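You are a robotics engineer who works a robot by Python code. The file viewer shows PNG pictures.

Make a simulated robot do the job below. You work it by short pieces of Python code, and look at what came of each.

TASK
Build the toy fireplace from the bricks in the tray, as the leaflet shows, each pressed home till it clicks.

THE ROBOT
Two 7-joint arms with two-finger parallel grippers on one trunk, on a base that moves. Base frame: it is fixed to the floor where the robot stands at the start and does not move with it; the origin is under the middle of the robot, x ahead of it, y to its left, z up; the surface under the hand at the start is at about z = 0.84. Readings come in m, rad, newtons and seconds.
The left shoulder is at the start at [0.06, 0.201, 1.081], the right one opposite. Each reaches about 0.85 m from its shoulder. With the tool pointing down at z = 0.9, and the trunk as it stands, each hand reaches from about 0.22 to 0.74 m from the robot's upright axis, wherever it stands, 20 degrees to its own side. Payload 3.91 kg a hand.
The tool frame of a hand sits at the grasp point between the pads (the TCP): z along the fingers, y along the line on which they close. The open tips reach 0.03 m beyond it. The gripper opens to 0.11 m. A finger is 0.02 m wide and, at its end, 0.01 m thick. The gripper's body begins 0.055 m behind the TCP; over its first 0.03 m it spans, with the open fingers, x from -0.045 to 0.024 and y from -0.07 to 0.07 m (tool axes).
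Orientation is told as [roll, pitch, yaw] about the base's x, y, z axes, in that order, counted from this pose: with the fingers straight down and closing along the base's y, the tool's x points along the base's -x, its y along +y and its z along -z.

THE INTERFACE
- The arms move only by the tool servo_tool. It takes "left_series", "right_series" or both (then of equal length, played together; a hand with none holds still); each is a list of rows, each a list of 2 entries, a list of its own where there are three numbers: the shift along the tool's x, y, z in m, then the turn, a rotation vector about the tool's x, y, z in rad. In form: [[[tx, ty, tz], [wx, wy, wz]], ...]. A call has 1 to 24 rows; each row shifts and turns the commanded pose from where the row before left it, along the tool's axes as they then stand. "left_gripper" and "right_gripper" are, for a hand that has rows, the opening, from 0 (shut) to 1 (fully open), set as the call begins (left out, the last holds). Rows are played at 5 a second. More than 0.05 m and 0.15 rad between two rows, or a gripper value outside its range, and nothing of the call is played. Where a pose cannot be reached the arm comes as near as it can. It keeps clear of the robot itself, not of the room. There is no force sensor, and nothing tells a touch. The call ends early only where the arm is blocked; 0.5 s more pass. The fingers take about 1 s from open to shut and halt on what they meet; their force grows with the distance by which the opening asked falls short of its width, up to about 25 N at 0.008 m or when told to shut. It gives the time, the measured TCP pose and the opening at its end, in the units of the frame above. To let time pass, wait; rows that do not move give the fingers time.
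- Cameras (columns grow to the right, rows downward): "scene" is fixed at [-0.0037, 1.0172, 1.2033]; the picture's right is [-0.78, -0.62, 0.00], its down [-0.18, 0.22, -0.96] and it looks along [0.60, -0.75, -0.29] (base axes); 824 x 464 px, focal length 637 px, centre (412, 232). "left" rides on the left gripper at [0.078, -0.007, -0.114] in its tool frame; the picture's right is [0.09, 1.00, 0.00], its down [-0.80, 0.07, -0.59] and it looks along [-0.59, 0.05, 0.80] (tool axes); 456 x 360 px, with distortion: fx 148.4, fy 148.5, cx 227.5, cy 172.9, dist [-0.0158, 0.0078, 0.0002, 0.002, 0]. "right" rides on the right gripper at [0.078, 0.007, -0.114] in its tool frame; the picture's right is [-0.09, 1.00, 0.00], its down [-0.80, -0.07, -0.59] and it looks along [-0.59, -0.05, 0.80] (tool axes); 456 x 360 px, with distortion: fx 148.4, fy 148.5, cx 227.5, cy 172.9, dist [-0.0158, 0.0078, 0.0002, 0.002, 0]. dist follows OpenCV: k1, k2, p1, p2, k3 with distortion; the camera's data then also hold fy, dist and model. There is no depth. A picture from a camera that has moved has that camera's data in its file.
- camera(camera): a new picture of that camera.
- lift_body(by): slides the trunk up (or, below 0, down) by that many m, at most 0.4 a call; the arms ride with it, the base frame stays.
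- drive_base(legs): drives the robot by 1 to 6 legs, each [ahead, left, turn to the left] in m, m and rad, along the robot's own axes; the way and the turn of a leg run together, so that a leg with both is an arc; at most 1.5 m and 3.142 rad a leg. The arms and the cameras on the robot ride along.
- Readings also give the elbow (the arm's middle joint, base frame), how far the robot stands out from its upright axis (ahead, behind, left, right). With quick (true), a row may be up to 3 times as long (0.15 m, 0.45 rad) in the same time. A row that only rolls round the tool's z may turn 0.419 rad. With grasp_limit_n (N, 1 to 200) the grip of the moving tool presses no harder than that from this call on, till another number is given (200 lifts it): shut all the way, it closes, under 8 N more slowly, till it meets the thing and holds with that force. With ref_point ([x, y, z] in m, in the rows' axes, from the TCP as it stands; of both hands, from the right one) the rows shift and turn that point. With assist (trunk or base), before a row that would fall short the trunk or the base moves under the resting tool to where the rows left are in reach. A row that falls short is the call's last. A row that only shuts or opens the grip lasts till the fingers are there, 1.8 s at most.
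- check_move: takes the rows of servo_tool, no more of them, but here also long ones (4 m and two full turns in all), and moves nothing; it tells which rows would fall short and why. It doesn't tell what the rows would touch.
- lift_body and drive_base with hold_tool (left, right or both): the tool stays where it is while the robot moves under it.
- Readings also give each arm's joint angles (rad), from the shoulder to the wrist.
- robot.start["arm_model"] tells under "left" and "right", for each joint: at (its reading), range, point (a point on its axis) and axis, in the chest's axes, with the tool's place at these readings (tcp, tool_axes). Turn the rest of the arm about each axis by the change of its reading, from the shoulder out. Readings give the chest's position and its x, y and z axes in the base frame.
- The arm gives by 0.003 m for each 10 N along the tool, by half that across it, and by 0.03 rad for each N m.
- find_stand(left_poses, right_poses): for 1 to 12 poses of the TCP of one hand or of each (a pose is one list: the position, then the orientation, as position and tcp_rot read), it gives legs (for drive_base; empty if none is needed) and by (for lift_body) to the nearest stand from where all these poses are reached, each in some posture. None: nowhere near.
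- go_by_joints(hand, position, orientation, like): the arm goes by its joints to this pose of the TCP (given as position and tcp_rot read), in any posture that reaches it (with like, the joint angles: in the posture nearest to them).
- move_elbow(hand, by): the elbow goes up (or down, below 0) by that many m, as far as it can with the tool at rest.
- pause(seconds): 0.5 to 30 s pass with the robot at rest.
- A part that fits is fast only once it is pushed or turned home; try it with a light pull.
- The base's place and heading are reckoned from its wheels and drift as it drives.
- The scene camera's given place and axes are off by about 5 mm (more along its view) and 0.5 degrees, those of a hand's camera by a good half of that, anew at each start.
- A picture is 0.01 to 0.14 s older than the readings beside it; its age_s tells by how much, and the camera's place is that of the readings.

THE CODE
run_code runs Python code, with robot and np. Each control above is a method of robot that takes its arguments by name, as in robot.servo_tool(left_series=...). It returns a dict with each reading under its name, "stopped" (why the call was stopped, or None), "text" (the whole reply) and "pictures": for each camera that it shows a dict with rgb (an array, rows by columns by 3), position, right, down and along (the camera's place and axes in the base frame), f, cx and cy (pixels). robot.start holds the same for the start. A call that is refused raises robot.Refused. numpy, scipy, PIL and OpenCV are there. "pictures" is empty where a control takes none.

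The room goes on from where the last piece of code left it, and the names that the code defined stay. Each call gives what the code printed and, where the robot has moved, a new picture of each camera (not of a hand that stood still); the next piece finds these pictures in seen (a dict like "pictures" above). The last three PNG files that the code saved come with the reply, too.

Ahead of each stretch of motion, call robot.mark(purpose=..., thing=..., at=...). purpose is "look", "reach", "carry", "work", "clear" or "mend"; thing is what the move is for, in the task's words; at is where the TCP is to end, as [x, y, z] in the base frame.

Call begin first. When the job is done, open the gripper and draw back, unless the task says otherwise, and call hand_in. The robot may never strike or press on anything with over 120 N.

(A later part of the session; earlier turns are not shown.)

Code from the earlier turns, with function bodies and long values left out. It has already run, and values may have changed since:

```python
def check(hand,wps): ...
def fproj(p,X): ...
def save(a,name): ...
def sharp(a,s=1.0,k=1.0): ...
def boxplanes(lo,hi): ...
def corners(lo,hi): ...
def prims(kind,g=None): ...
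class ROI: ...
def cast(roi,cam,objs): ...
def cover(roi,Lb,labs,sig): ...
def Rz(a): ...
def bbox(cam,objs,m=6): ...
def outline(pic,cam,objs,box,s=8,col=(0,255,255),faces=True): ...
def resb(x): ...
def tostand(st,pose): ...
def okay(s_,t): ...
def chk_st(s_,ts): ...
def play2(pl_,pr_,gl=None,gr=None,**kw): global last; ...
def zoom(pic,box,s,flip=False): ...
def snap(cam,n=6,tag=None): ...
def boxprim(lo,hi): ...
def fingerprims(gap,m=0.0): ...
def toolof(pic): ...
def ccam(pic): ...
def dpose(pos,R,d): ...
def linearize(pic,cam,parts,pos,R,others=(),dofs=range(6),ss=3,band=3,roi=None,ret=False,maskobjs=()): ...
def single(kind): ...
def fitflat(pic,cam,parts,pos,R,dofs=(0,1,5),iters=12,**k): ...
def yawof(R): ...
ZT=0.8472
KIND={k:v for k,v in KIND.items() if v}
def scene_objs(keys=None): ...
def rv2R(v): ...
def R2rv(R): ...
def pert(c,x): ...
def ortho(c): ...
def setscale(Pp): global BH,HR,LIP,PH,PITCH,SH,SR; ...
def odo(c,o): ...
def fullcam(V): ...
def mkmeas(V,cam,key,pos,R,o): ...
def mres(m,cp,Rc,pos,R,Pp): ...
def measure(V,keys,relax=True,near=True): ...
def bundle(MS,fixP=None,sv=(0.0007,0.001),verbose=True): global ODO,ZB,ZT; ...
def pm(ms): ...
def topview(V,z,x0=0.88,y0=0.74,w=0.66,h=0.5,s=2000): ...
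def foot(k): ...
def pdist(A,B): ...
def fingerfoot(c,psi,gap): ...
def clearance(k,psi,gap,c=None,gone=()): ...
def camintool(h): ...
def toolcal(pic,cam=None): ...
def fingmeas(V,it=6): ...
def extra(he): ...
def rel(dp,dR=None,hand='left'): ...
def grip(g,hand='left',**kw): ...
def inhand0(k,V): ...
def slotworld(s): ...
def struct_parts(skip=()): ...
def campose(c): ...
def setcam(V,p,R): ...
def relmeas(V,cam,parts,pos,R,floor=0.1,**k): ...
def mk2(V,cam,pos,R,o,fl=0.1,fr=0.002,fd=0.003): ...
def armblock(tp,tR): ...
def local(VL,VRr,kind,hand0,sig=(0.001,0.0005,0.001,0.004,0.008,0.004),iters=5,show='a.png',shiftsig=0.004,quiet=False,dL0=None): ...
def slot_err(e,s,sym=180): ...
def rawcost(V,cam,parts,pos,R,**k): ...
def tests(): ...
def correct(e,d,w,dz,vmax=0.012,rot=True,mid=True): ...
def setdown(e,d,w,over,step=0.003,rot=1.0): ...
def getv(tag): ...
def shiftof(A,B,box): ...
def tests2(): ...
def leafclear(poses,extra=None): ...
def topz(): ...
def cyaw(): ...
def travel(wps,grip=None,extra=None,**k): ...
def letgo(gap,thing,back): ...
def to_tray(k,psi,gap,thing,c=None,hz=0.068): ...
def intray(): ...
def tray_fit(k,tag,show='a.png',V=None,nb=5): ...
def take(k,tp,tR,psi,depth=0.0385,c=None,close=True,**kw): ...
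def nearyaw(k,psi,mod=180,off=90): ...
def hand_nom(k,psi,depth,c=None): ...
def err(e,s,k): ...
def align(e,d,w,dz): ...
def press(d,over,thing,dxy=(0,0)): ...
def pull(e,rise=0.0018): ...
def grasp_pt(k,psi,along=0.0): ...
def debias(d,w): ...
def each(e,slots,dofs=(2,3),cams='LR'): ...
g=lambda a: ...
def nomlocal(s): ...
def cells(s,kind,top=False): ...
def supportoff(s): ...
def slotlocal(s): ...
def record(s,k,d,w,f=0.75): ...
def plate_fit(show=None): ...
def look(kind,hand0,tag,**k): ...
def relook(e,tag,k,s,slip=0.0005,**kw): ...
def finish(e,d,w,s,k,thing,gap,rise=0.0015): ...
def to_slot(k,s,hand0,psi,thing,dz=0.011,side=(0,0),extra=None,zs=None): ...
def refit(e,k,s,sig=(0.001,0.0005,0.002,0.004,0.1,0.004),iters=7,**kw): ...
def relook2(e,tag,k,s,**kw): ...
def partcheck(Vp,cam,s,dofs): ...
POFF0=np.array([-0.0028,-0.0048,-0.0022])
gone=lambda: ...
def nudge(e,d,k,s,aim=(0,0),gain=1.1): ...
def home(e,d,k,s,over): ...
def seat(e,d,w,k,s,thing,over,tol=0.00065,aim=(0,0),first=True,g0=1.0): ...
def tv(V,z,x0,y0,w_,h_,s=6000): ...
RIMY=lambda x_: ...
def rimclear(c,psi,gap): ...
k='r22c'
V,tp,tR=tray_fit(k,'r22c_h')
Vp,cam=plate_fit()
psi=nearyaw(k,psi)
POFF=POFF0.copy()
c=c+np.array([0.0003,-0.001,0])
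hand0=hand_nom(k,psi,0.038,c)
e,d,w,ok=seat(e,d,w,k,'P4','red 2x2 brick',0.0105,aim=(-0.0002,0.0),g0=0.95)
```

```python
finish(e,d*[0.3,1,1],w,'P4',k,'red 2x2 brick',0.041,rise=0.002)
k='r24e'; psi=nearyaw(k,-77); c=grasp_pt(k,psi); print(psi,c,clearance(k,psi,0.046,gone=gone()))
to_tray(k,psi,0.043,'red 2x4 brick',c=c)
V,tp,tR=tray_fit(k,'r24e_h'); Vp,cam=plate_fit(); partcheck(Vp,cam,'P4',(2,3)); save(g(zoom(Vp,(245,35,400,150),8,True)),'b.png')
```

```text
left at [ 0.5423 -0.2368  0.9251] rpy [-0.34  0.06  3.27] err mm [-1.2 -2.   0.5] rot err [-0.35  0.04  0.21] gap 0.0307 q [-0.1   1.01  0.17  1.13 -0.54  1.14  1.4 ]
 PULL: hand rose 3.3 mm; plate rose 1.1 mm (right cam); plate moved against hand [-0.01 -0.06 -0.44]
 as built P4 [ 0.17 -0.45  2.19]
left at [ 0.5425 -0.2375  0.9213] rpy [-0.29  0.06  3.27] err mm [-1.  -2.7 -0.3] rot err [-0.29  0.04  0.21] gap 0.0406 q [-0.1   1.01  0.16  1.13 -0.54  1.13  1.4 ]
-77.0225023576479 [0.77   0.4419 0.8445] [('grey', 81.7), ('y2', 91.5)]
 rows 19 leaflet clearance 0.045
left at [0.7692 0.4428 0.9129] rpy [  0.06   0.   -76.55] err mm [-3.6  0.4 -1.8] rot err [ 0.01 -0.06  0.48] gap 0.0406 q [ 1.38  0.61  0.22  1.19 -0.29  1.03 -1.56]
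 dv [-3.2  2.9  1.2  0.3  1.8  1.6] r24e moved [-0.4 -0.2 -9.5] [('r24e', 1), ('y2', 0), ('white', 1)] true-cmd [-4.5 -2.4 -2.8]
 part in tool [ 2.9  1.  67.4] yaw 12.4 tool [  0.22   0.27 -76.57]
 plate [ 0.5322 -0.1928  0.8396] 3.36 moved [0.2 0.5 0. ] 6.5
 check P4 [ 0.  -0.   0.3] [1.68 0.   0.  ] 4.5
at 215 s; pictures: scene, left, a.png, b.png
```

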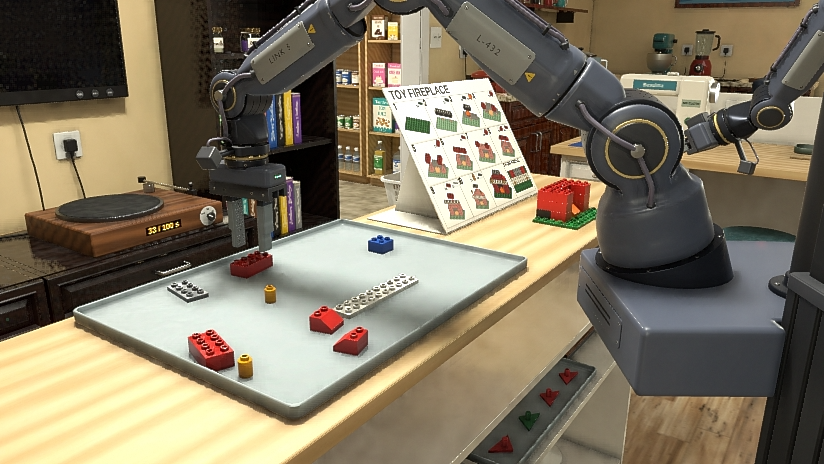

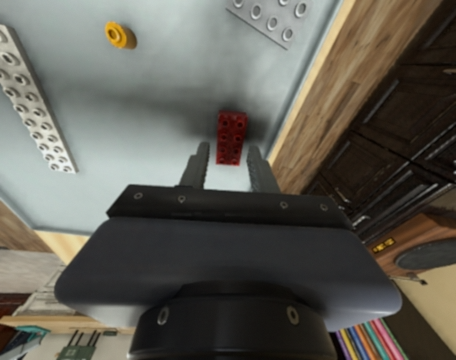

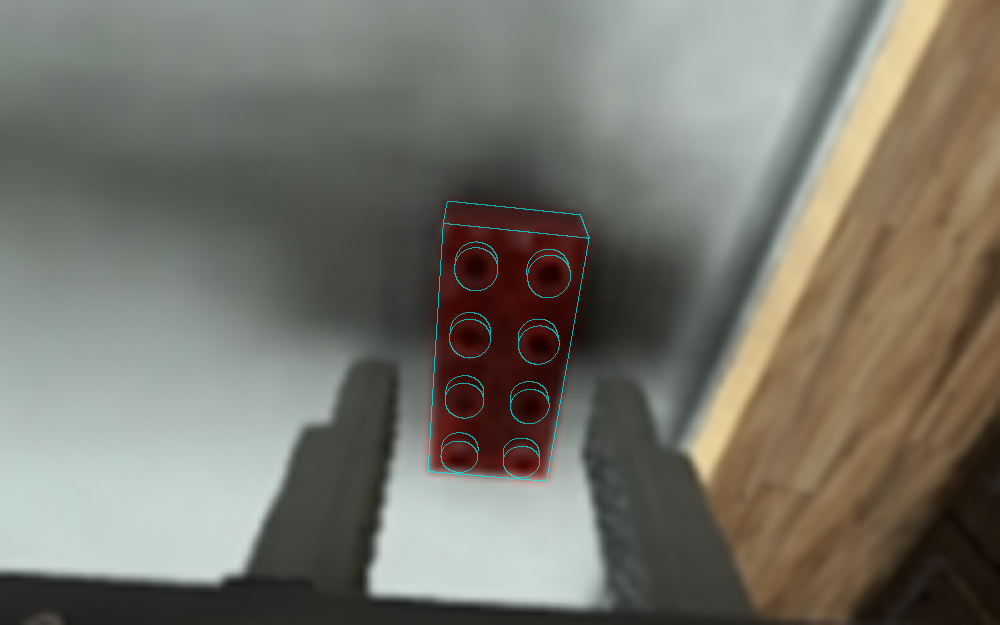

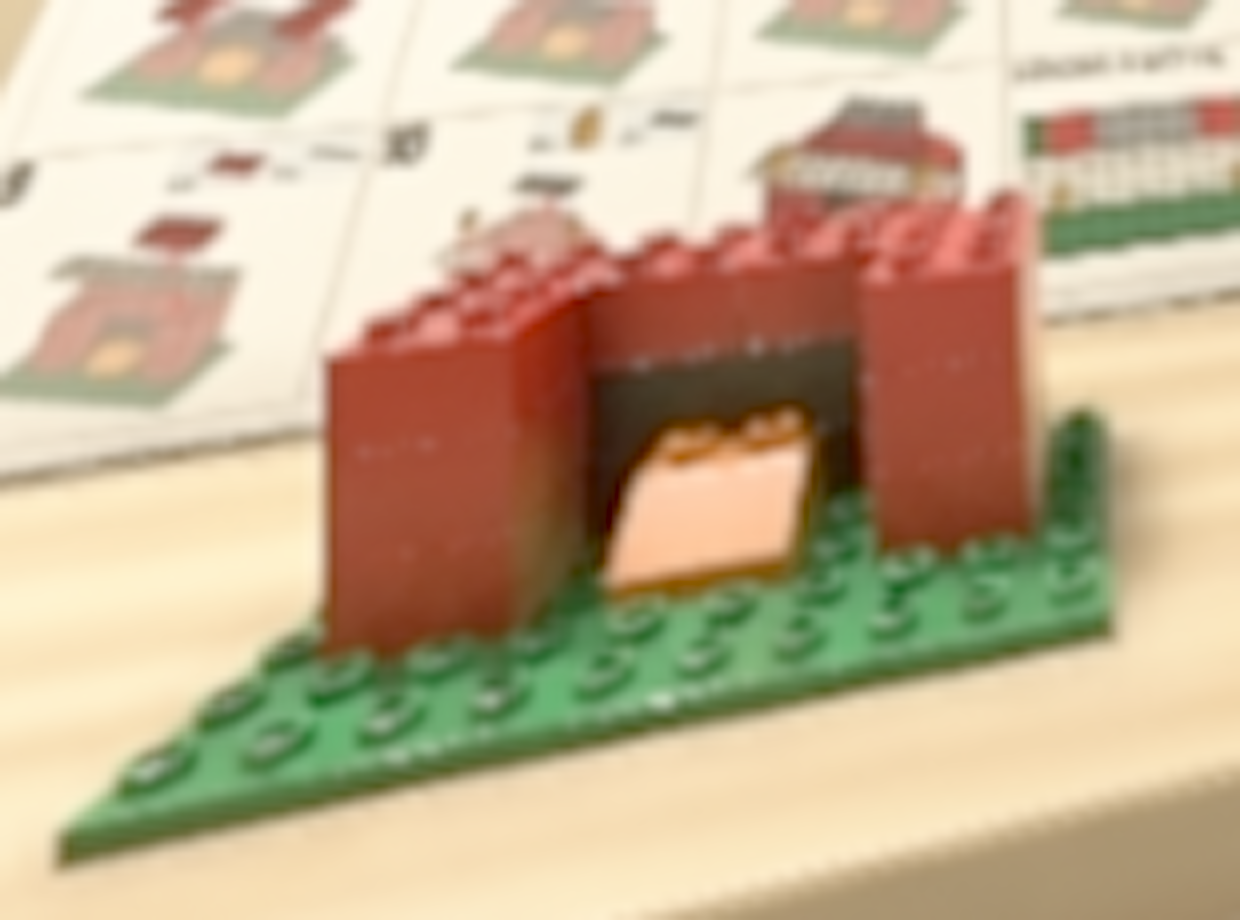

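```python
POFF=np.array([-.005,-.007,-.001]); psi=nearyaw(k,psi); c=grasp_pt(k,psi)
robot.mark(purpose='reach',thing='red 2x4 brick',at=[float(c[0]),float(c[1]),ZT+0.0385])
take(k,tp,tR,psi,c=c,depth=0.0385)
hand0=hand_nom(k,psi,0.038,c)
to_slot(k,'M1',hand0,-90,'red 2x4 brick',side=(0,0))
e=look(KIND[k],hand0,'M1_h',dL0=POFF); d,w=debias(*err(e,'M1',k)); print(d*1e3,np.degrees(w))
```

```text
left at [0.7711 0.4416 0.8854] rpy [  0.06   0.17 -77.58] err mm [-3.  -2.4 -0.9] rot err [ 0.18 -0.02  0.44] gap 0.0406 q [ 1.38  0.66  0.22  1.19 -0.3   0.99 -1.57]
left at [0.7702 0.4429 0.8858] rpy [  0.     0.17 -77.58] err mm [-3.9 -1.1 -0.5] rot err [0.17 0.04 0.44] gap 0.0306 q [ 1.38  0.66  0.22  1.19 -0.3   0.99 -1.57]
 rows 19 leaflet clearance 0.045
left at [ 0.5687 -0.1903  0.9536] rpy [  0.11   0.   -86.23] err mm [-1.3 -4.5  0.7] rot err [ 0.01 -0.11  0.4 ] gap 0.0306 q [ 0.12  0.9   0.43  1.25 -0.73  1.22 -0.12]
 dL [-5.2 -8.6 -1.2 -0.9  2.2 -0. ] dR [ 0.1 -0.   0.   0.5  0.2  0. ] dHand [ 1.7 -0.1  1.5  1.9  1.6  2.1] plate [-0.2  0.3 -3.8] step 0.16 [('Ls', 0.2, 6.8), ('Lh', 1.1, 8.0), ('Rs', 0.6, 5.0), ('Rh', 1.8, 11.3)]
 true-reading [-3.9 -4.1 -1.9] true-cmd [-5.2 -8.6 -1.2] in hand [ 3.7 -0.6 39.5]
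 part - slot M1: mm [-0.11 -0.03  9.31] deg [0.13 0.06 0.63]
[-0.1065 -0.0373  9.3056] [0.1311 0.07   0.5184]
at 222 s; pictures: scene, left, a.png
```

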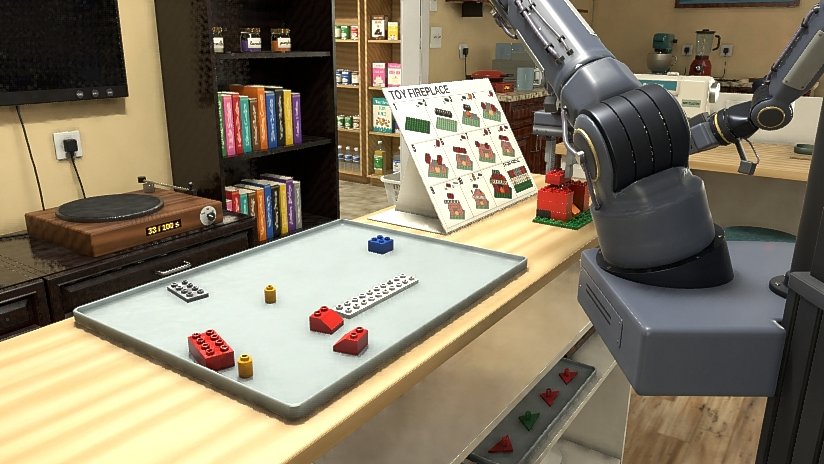

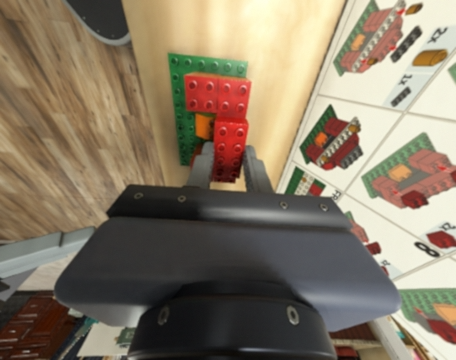

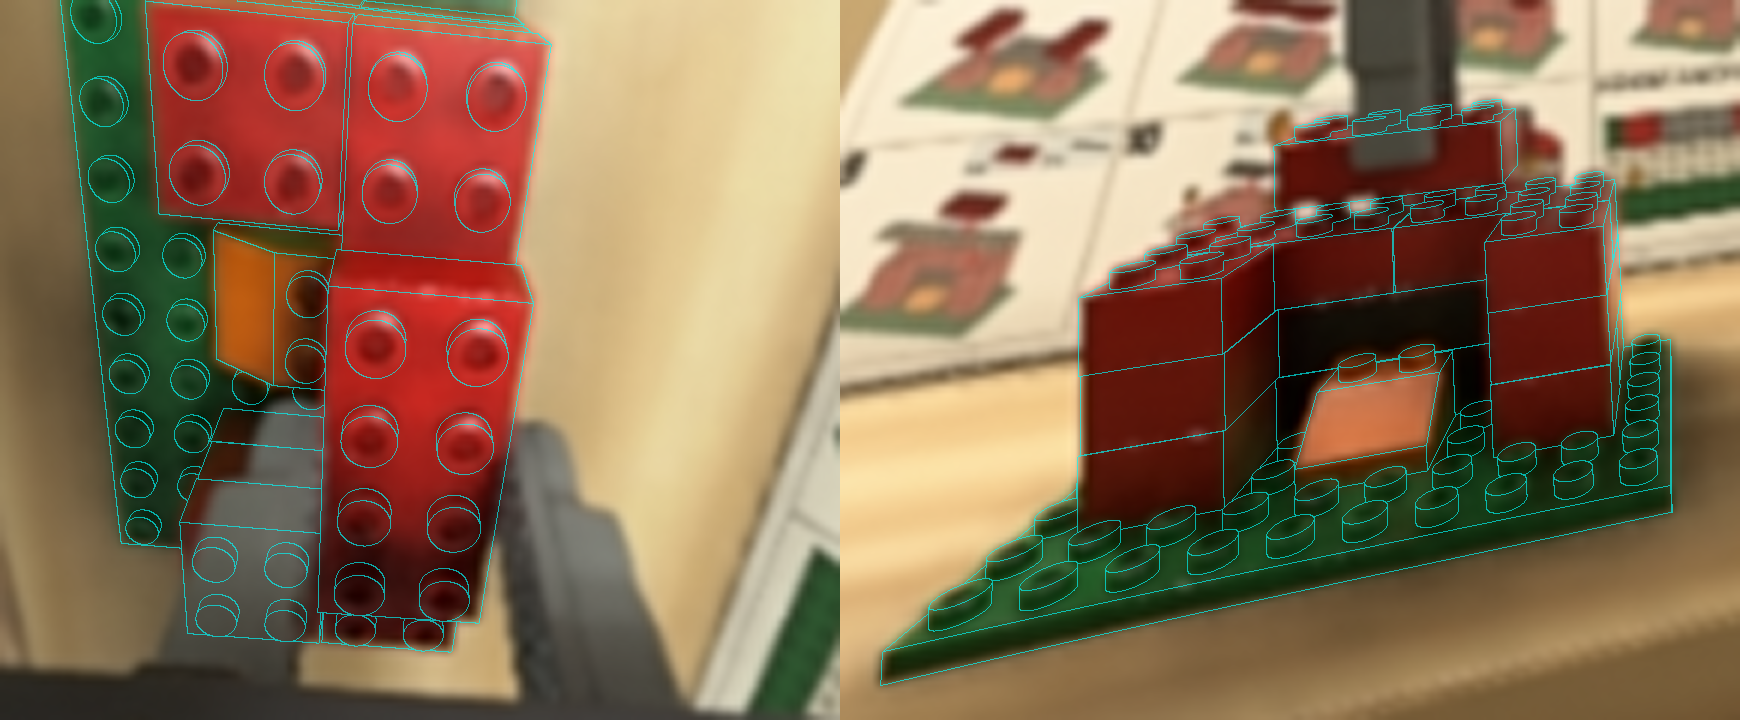

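```python
e,d,w,ok=seat(e,d,w,k,'M1','red 2x4 brick',0.012,aim=(0,0),g0=0.9); print(ok,d*1e3,np.degrees(w))
```

```text
left at [ 0.5684 -0.1883  0.9506] rpy [  0.06   0.11 -86.69] err mm [-1.7 -2.5  1.3] rot err [ 0.12 -0.05  0.46] gap 0.0306 q [ 0.12  0.9   0.43  1.25 -0.73  1.21 -0.12]
 dL [-5.7 -7.7 -0.4 -1.   1.6 -0.5] dR [ 0.1 -0.1  0.   0.6  0.2  0.1] dHand [ 0.2  0.1  0.2  0.4 -4.7  1.9] plate [-0.2 -0.  -0.2] step 0.17 [('Ls', 0.4, 6.4), ('Lh', 0.8, 7.8), ('Rs', 0.3, 4.8), ('Rh', 0.8, 8.4)]
 true-reading [-4.1 -5.2 -1.7] true-cmd [-5.7 -7.7 -0.4] in hand [ 3.8 -0.5 39.7]
 part - slot M1: mm [-0.35  1.18  6.34] deg [-0.1   0.06  0.13]
left at [ 0.5683 -0.1887  0.9482] rpy [  0.06   0.11 -86.69] err mm [-2.  -2.1  3.9] rot err [ 0.12 -0.05  0.46] gap 0.0306 q [ 0.12  0.91  0.42  1.25 -0.74  1.2  -0.12]
 dL [-6.1 -7.5  2.3 -1.1  2.2  0.3] dR [ 0.1  0.1  0.   0.4  0.  -0.3] dHand [ 0.   0.   0.1  0.9 -3.5  1.4] plate [-0.1 -0.5  1.9] step 0.1 [('Ls', 0.3, 6.3), ('Lh', 0.6, 7.7), ('Rs', 0.8, 5.0), ('Rh', 0.7, 7.1)]
 true-reading [-4.  -5.4 -1.6] true-cmd [-6.1 -7.5  2.3] in hand [ 3.8 -0.5 39.8]
 part - slot M1: mm [-0.24  1.05  3.89] deg [-0.1   0.04  0.09]
NOT CENTRED
False [-0.2943  1.0371  3.8881] [-0.0978  0.0334 -0.0205]
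at 223 s; pictures: scene, left, a.png
```

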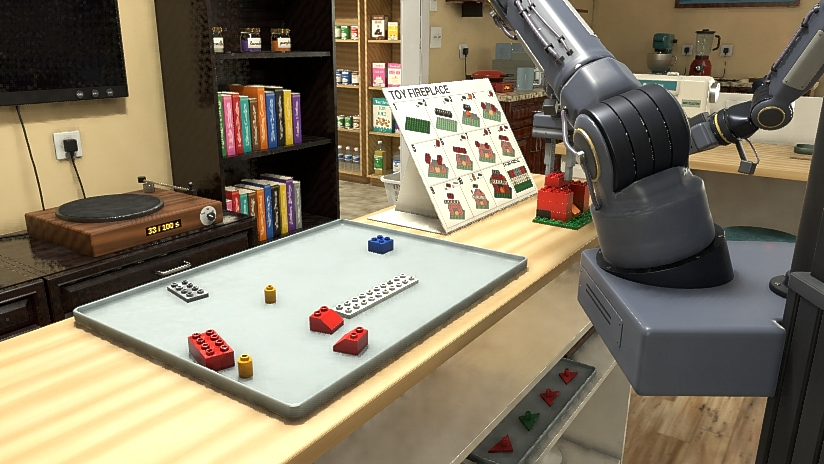

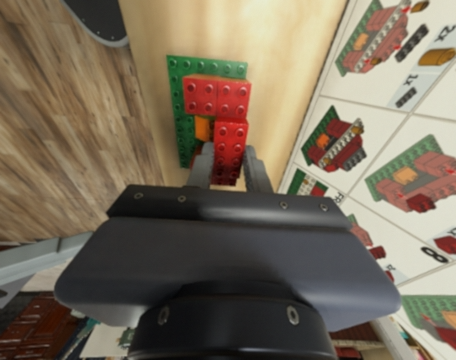

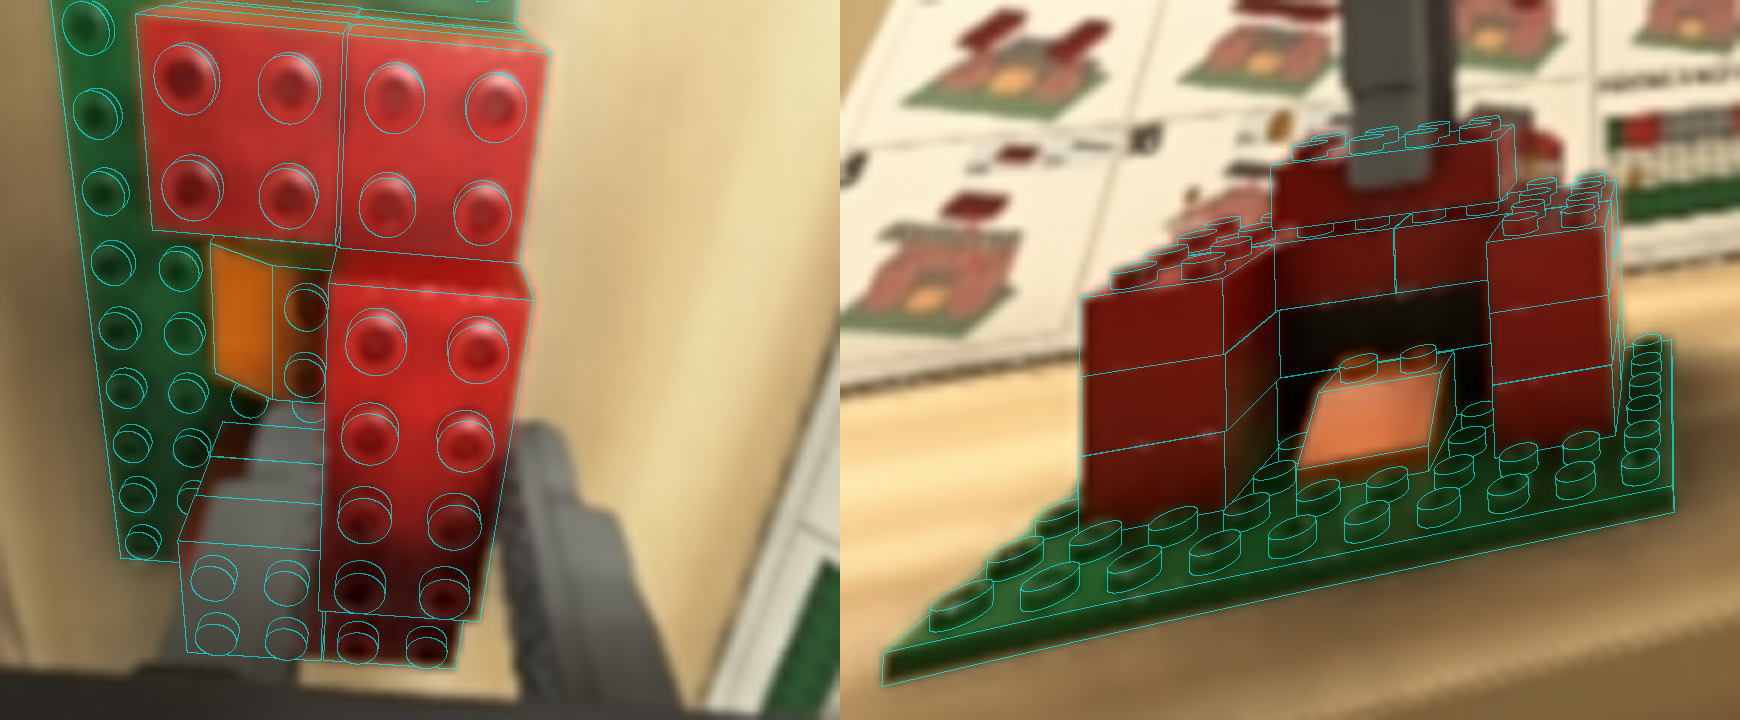

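```python
e2=refit(e,k,'M1',show=None)
A=getv('M1_2R');B=getv('M1_tR')
save(np.hstack([g(zoom(A,(275,100,345,150),12,True)),g(zoom(B,(275,100,345,150),12,True))]),'b.png')
print(supportoff('M1'))
```

```text
dL [-6.4 -7.6  2.4 -0.9  2.1 -0.4] dR [ 0.  -0.   0.   0.8  0.1 -0.1] dHand [-0.1 -0.   0.2  0.7 -6.7  1.8] plate [-0.3 -0.2 -1.8] step 0.03 [('Ls', 0.3, 6.3), ('Lh', 0.5, 7.7), ('Rs', 0.8, 5.0), ('Rh', 0.4, 7.2)]
 in hand [ 3.7 -0.5 40. ]
 part - slot M1: mm [-0.25  1.    3.81] deg [-0.47  0.08  0.05]
[ 0.0006 -0.      0.0001]
at 223 s; pictures: b.png
```

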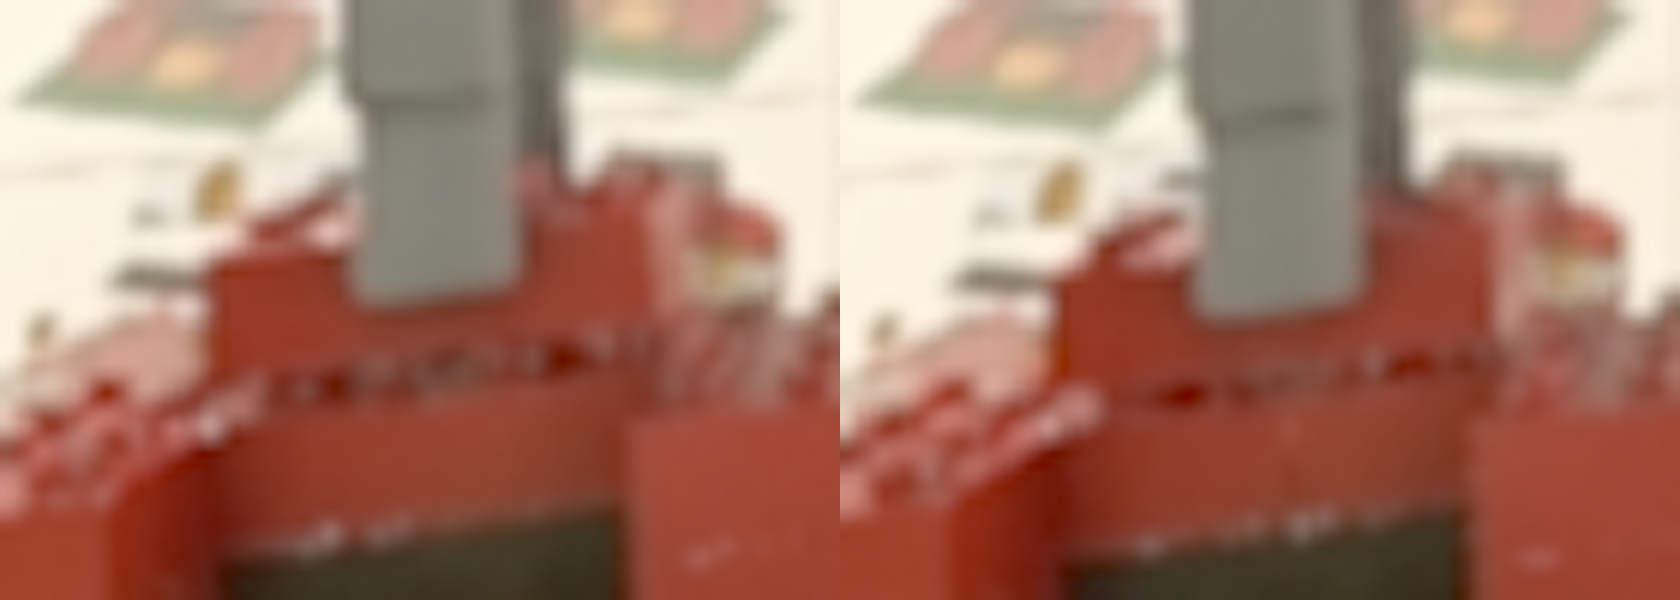

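```python
e,d,w=e2
e,d,w=nudge(e,d,k,'M1',aim=(-0.0001,0.0002),gain=1.0); print(d*1e3,np.degrees(w))
C_=getv('M1_nR')
save(np.hstack([g(zoom(B,(275,100,345,150),12,True)),g(zoom(C_,(275,100,345,150),12,True))]),'b.png')
```

```text
left at [ 0.5678 -0.1902  0.948 ] rpy [  0.11   0.11 -86.63] err mm [-2.7 -2.8  3.2] rot err [ 0.12 -0.11  0.52] gap 0.0306 q [ 0.12  0.91  0.42  1.25 -0.73  1.2  -0.12]
 dL [-6.4 -7.8  1.3 -0.8  2.4 -0.4] dR [-0.1 -0.1 -0.   0.5 -0.   0.1] dHand [ 0.   0.  -0.   0.5 -4.   1.4] plate [-0.1  0.3 -4.9] step 0.09 [('Ls', 0.4, 6.3), ('Lh', 0.5, 7.3), ('Rs', 0.2, 4.9), ('Rh', 1.3, 6.2)]
 true-reading [-3.7 -5.  -1.9] true-cmd [-6.4 -7.8  1.3] in hand [ 3.7 -0.5 39.9]
 part - slot M1: mm [-0.03 -0.18  3.22] deg [-0.21  0.03  0.47]
[-0.0205 -0.1814  3.2186] [-0.2072  0.0229  0.3602]
at 225 s; pictures: scene, b.png
```

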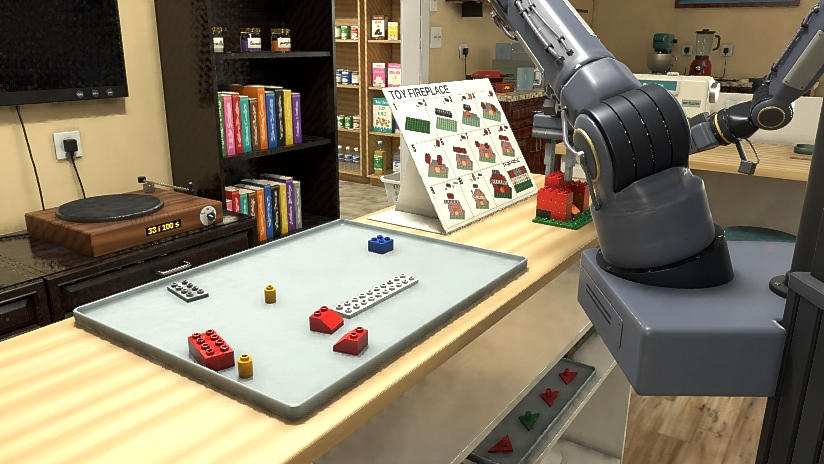

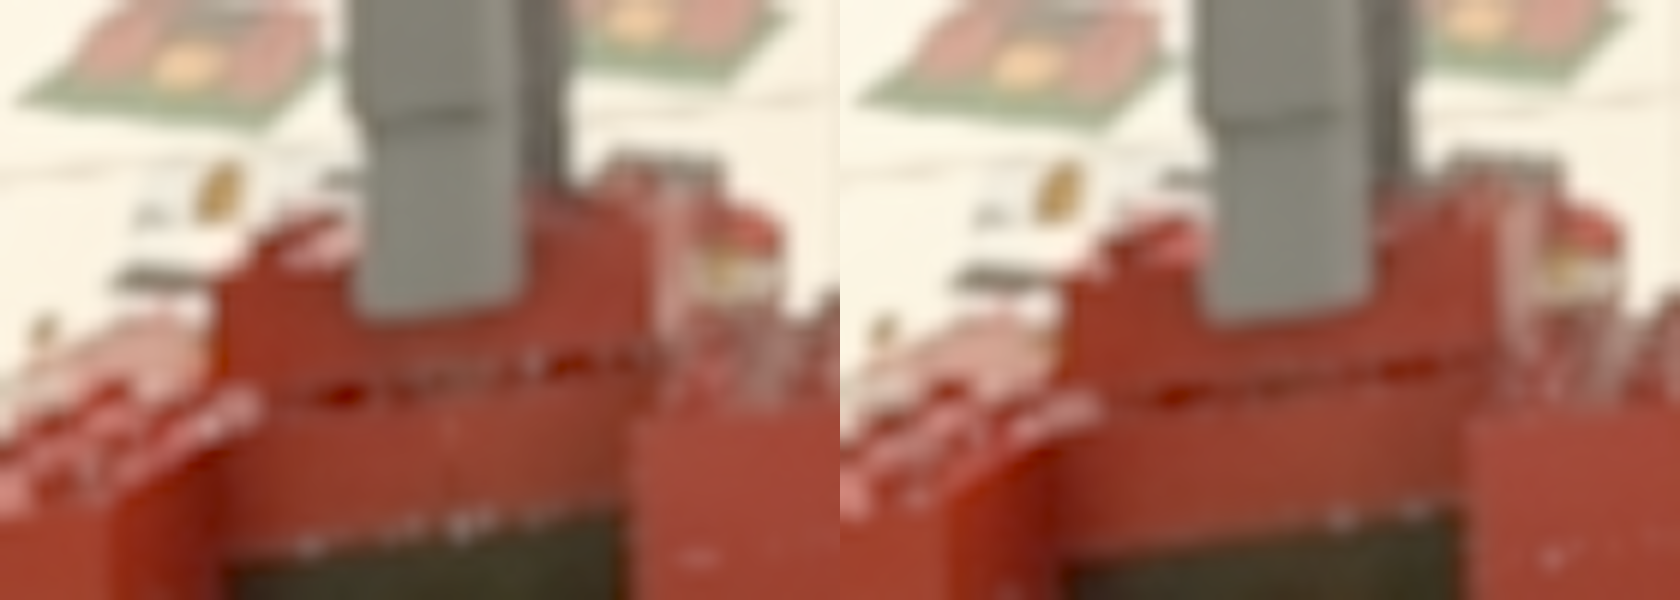

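```python
z0=d[2]; e,d,w=home(e,d,k,'M1',0.012); print('sank',(z0-d[2])*1e3,d*1e3,np.degrees(w))
C_=getv('M1_pR'); save(g(zoom(C_,(275,100,345,150),12,True)),'b.png')
```

```text
left at [ 0.5684 -0.1903  0.944 ] rpy [  0.23   0.   -86.63] err mm [-2.1 -2.9 11.1] rot err [ 0.01 -0.23  0.52] gap 0.0307 q [ 0.12  0.92  0.42  1.24 -0.74  1.2  -0.13]
 dL [-5.6 -7.9  9.6 -0.7  1.   0.1] dR [-0.  -0.1 -0.1  0.3  0.  -0. ] dHand [ 0.1 -0.  -0.   0.6  0.3  1.6] plate [ 0.7 -0.   0.2] step 0.13 [('Ls', 0.1, 6.1), ('Lh', 0.4, 7.5), ('Rs', 0.0, 4.7), ('Rh', 0.4, 5.4)]
 true-reading [-3.5 -5.1 -1.5] true-cmd [-5.6 -7.9  9.6] in hand [ 3.8 -0.5 39.9]
 part - slot M1: mm [ 0.09 -0.23 -0.32] deg [ 0.03 -0.02  0.45]
sank 3.535603570400836 [ 0.1006 -0.2259 -0.317 ] [ 0.03   -0.0194  0.3334]
at 226 s; pictures: scene, left, a.png, b.png
```

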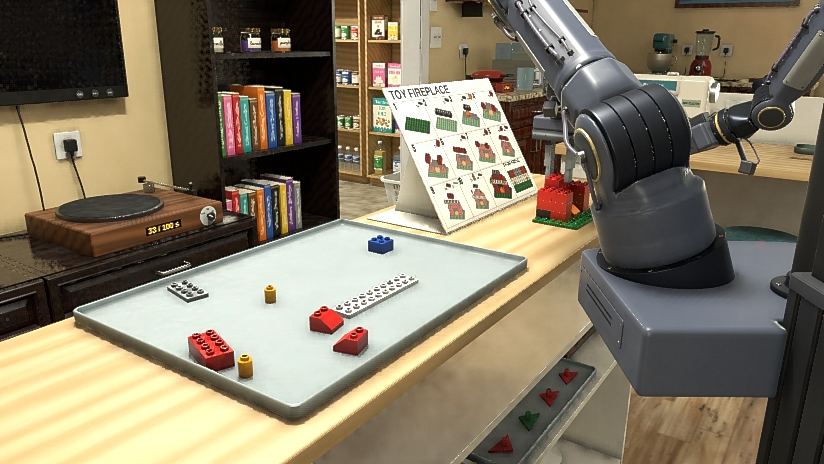

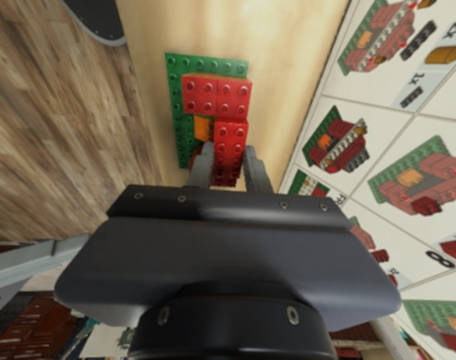

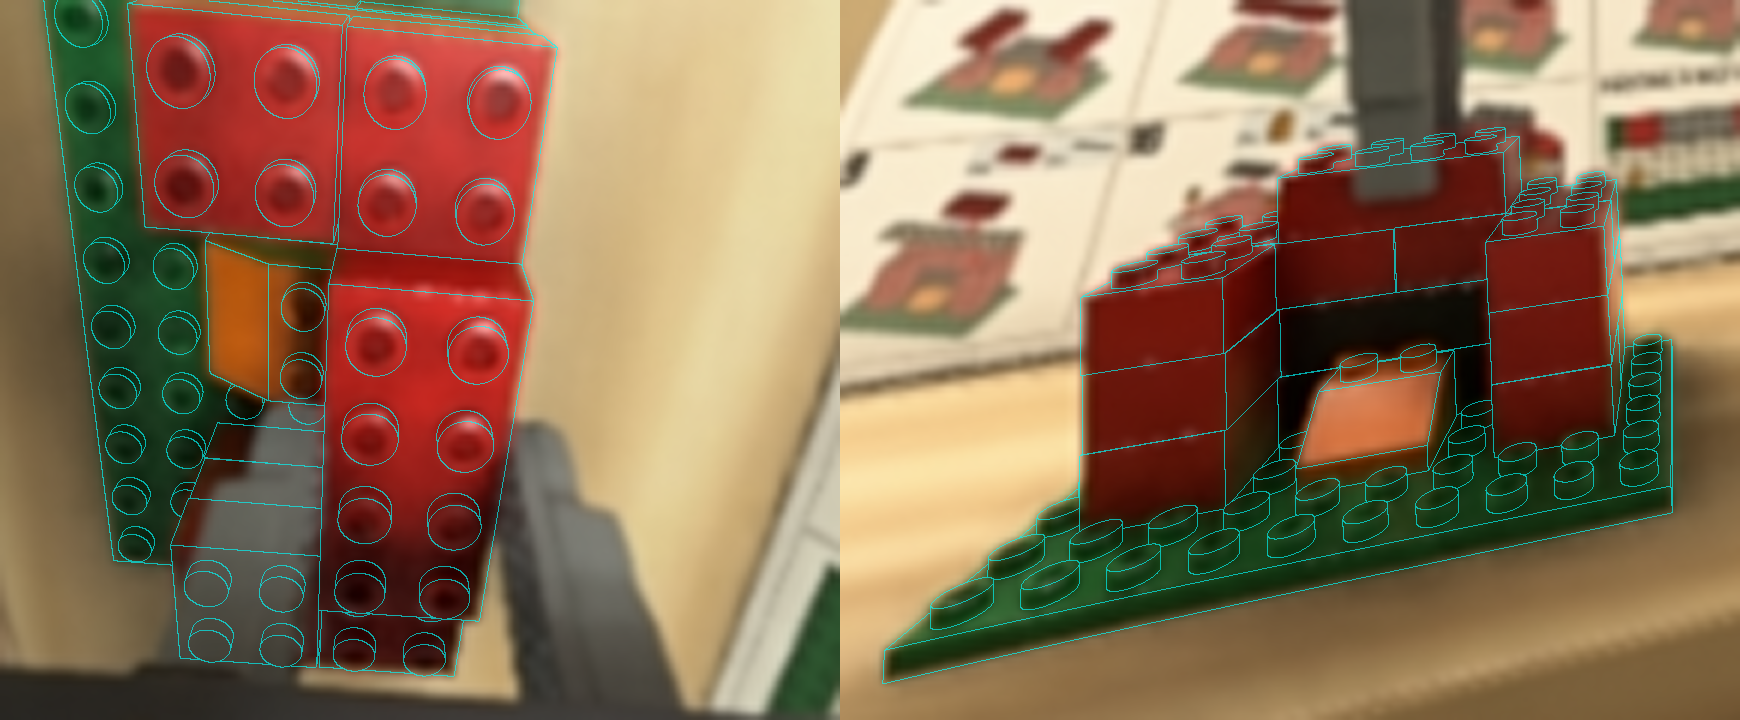

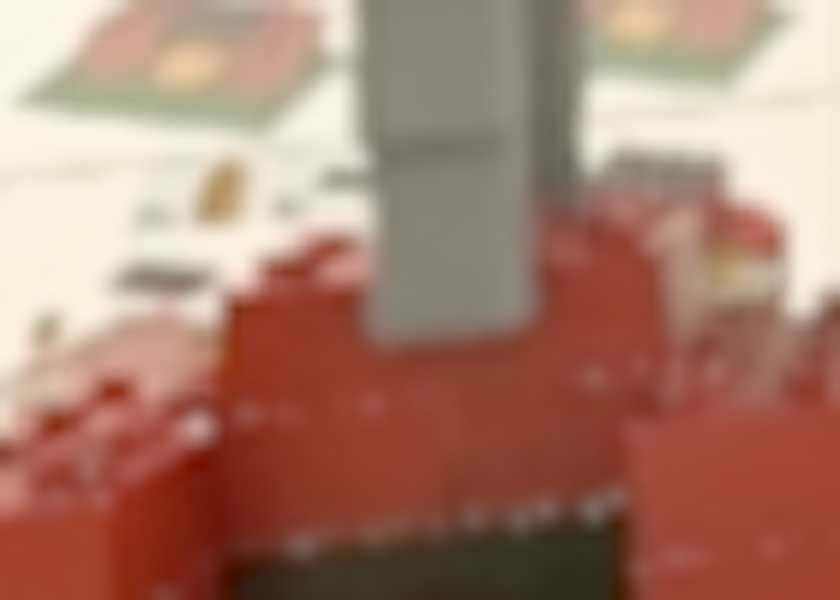

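```python
E_M1=e
finish(e,d,w,'M1',k,'red 2x4 brick',0.0405,rise=0.002)
k='s1'; psi=nearyaw(k,16,off=0); c=grasp_pt(k,psi); print(psi,c,clearance(k,psi,0.0405,gone=gone()))
to_tray(k,psi,0.0405,'red slope brick',c=c)
V,tp,tR=tray_fit(k,'s1_h'); Vp,cam=plate_fit(); partcheck(Vp,cam,'M1',(2,3)); save(g(zoom(Vp,(245,35,400,150),8,True)),'b.png')
psi=nearyaw(k,16,off=0); c=grasp_pt(k,psi); print(psi,c,clearance(k,psi,0.0405,gone=gone()))
```

```text
left at [ 0.5693 -0.1878  0.9457] rpy [  0.06   0.06 -86.69] err mm [-1.2 -0.4 -1. ] rot err [ 0.06 -0.05  0.46] gap 0.0305 q [ 0.13  0.91  0.44  1.25 -0.75  1.21 -0.12]
 PULL: hand rose 1.7 mm; plate rose 1.2 mm (right cam); plate moved against hand [ 0.02 -0.03 -0.02]
 as built M1 [ 0.71 -0.2   4.48]
left at [ 0.5698 -0.1894  0.9448] rpy [ -0.06  -0.06 -86.69] err mm [-0.7 -2.  -0.2] rot err [-0.06  0.05  0.46] gap 0.0406 q [ 0.13  0.92  0.44  1.25 -0.75  1.21 -0.12]
16.614004412034802 [0.5315 0.5134 0.8445] [('white', 3.0), ('s2', 26.6)]
 rows 19 leaflet clearance 0.083
left at [0.5292 0.512  0.9142] rpy [ 0.17  0.   16.96] err mm [-5.1 -1.9 -0.5] rot err [0.16 0.05 0.35] gap 0.0406 q [ 1.36  0.24 -0.41  1.91  0.24  0.68 -0.72]
 dv [-0.7  0.2 -0.6  0.9  2.7  0.7] s1 moved [-0.6  0.3  0.6] [('s1', 3), ('s2', 1), ('white', 1), ('y1', 2)] true-cmd [-5.5 -1.1 -0.9]
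 part in tool [-0.4 -0.6 69.3] yaw 16.6 tool [ 0.19  0.17 17.08]
 plate [ 0.5329 -0.1914  0.8396] 3.08 moved [1.  1.5 0. ] 6.4
 check M1 [-0.    0.    0.51] [0.13 0.   0.  ] 7.3
16.64845664996917 [0.5309 0.5136 0.8445] [('white', 3.4), ('s2', 26.0)]
at 232 s; pictures: scene, left, a.png, b.png
```

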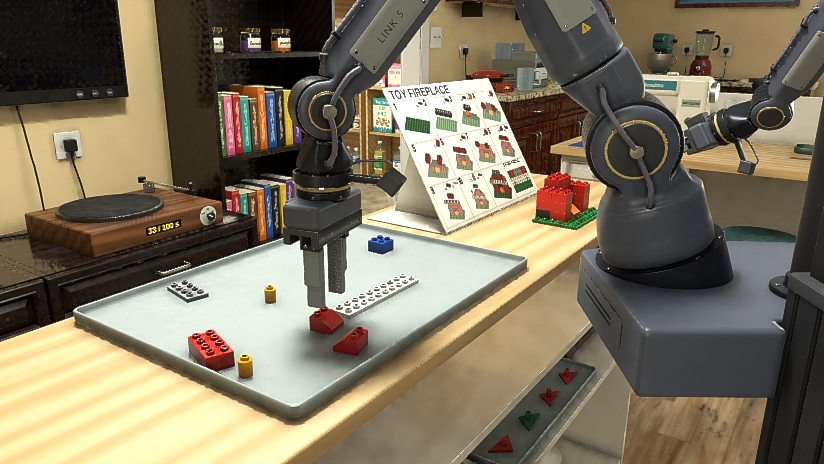

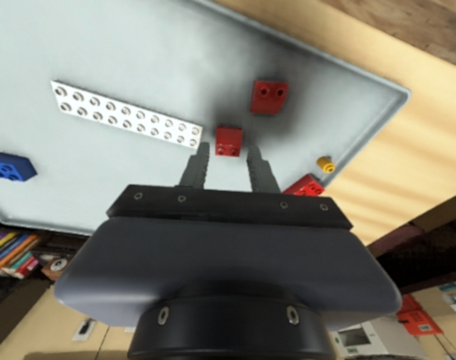

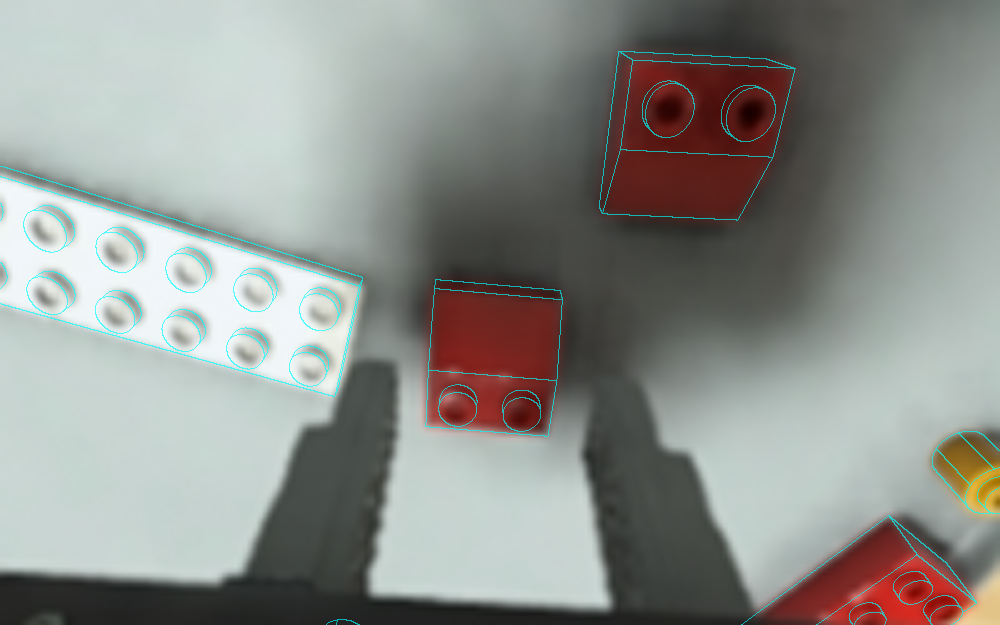

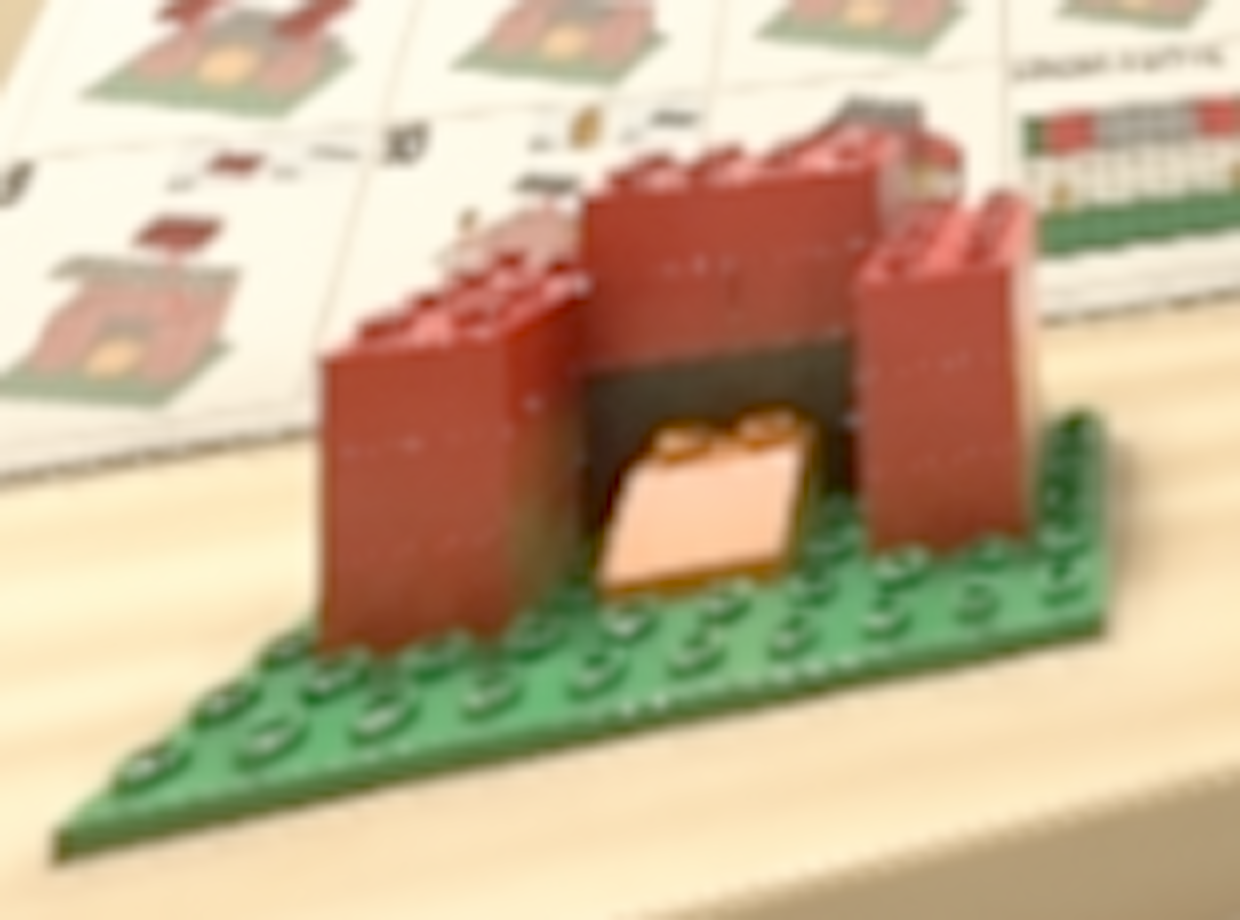

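```python
POFF=np.array([-.0055,-.0075,-.001])
robot.mark(purpose='reach',thing='red slope brick',at=[float(c[0]),float(c[1]),ZT+0.038])
take(k,tp,tR,psi,c=c,depth=0.038)
hand0=hand_nom(k,psi,0.038,c); print(hand0)
to_slot(k,'S1',hand0,-90,'red slope brick',side=(0,0.003))
e=look(KIND[k],hand0,'S1_h',dL0=POFF); d,w=debias(*err(e,'S1',k)); print(d*1e3,np.degrees(w))
```

```text
left at [0.5331 0.5136 0.8832] rpy [ 0.06  0.11 16.44] err mm [-3.3 -1.1 -0.7] rot err [0.02 0.13 0.26] gap 0.0406 q [ 1.39  0.32 -0.38  1.9   0.3   0.61 -0.77]
left at [0.533  0.5135 0.8834] rpy [ 0.06  0.11 16.44] err mm [-3.4 -1.2 -0.5] rot err [0.02 0.13 0.26] gap 0.0308 q [ 1.39  0.32 -0.38  1.9   0.3   0.61 -0.77]
(array([ 0.002 , -0.0005,  0.038 ]), array([[-1., -0.,  0.],
       [-0.,  1.,  0.],
       [ 0.,  0., -1.]]))
 rows 18 leaflet clearance 0.079
left at [ 0.5677 -0.1356  0.9514] rpy [ -0.06   0.06 -86.63] err mm [-0.7 -1.9 -1.5] rot err [0.05 0.06 0.16] gap 0.0308 q [ 0.19  0.77  0.41  1.46 -0.71  1.12 -0.14]
 dL [-5.2 -7.6 -1.3 -3.1  0.7  2. ] dR [ 0.   0.   0.   0.9 -0.5 -0.2] dHand [-0.   0.1 -0.7  2.2  2.3 -3.1] plate [-0.9 -0.5 -3. ] step 0.03 [('Ls', 1.7, 5.1), ('Lh', 2.4, 3.6), ('Rs', 1.5, 4.5), ('Rh', 3.6, 6.2)]
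 true-reading [-4.5 -5.7  0.2] true-cmd [-5.2 -7.6 -1.3] in hand [ 2.  -0.4 37.3]
 part - slot S1: mm [ 1.06  3.5  11.39] deg [0.25 0.22 0.54]
[ 0.8791  3.5491 11.3917] [0.2419 0.2348 0.4267]
at 238 s; pictures: scene, left, a.png
```

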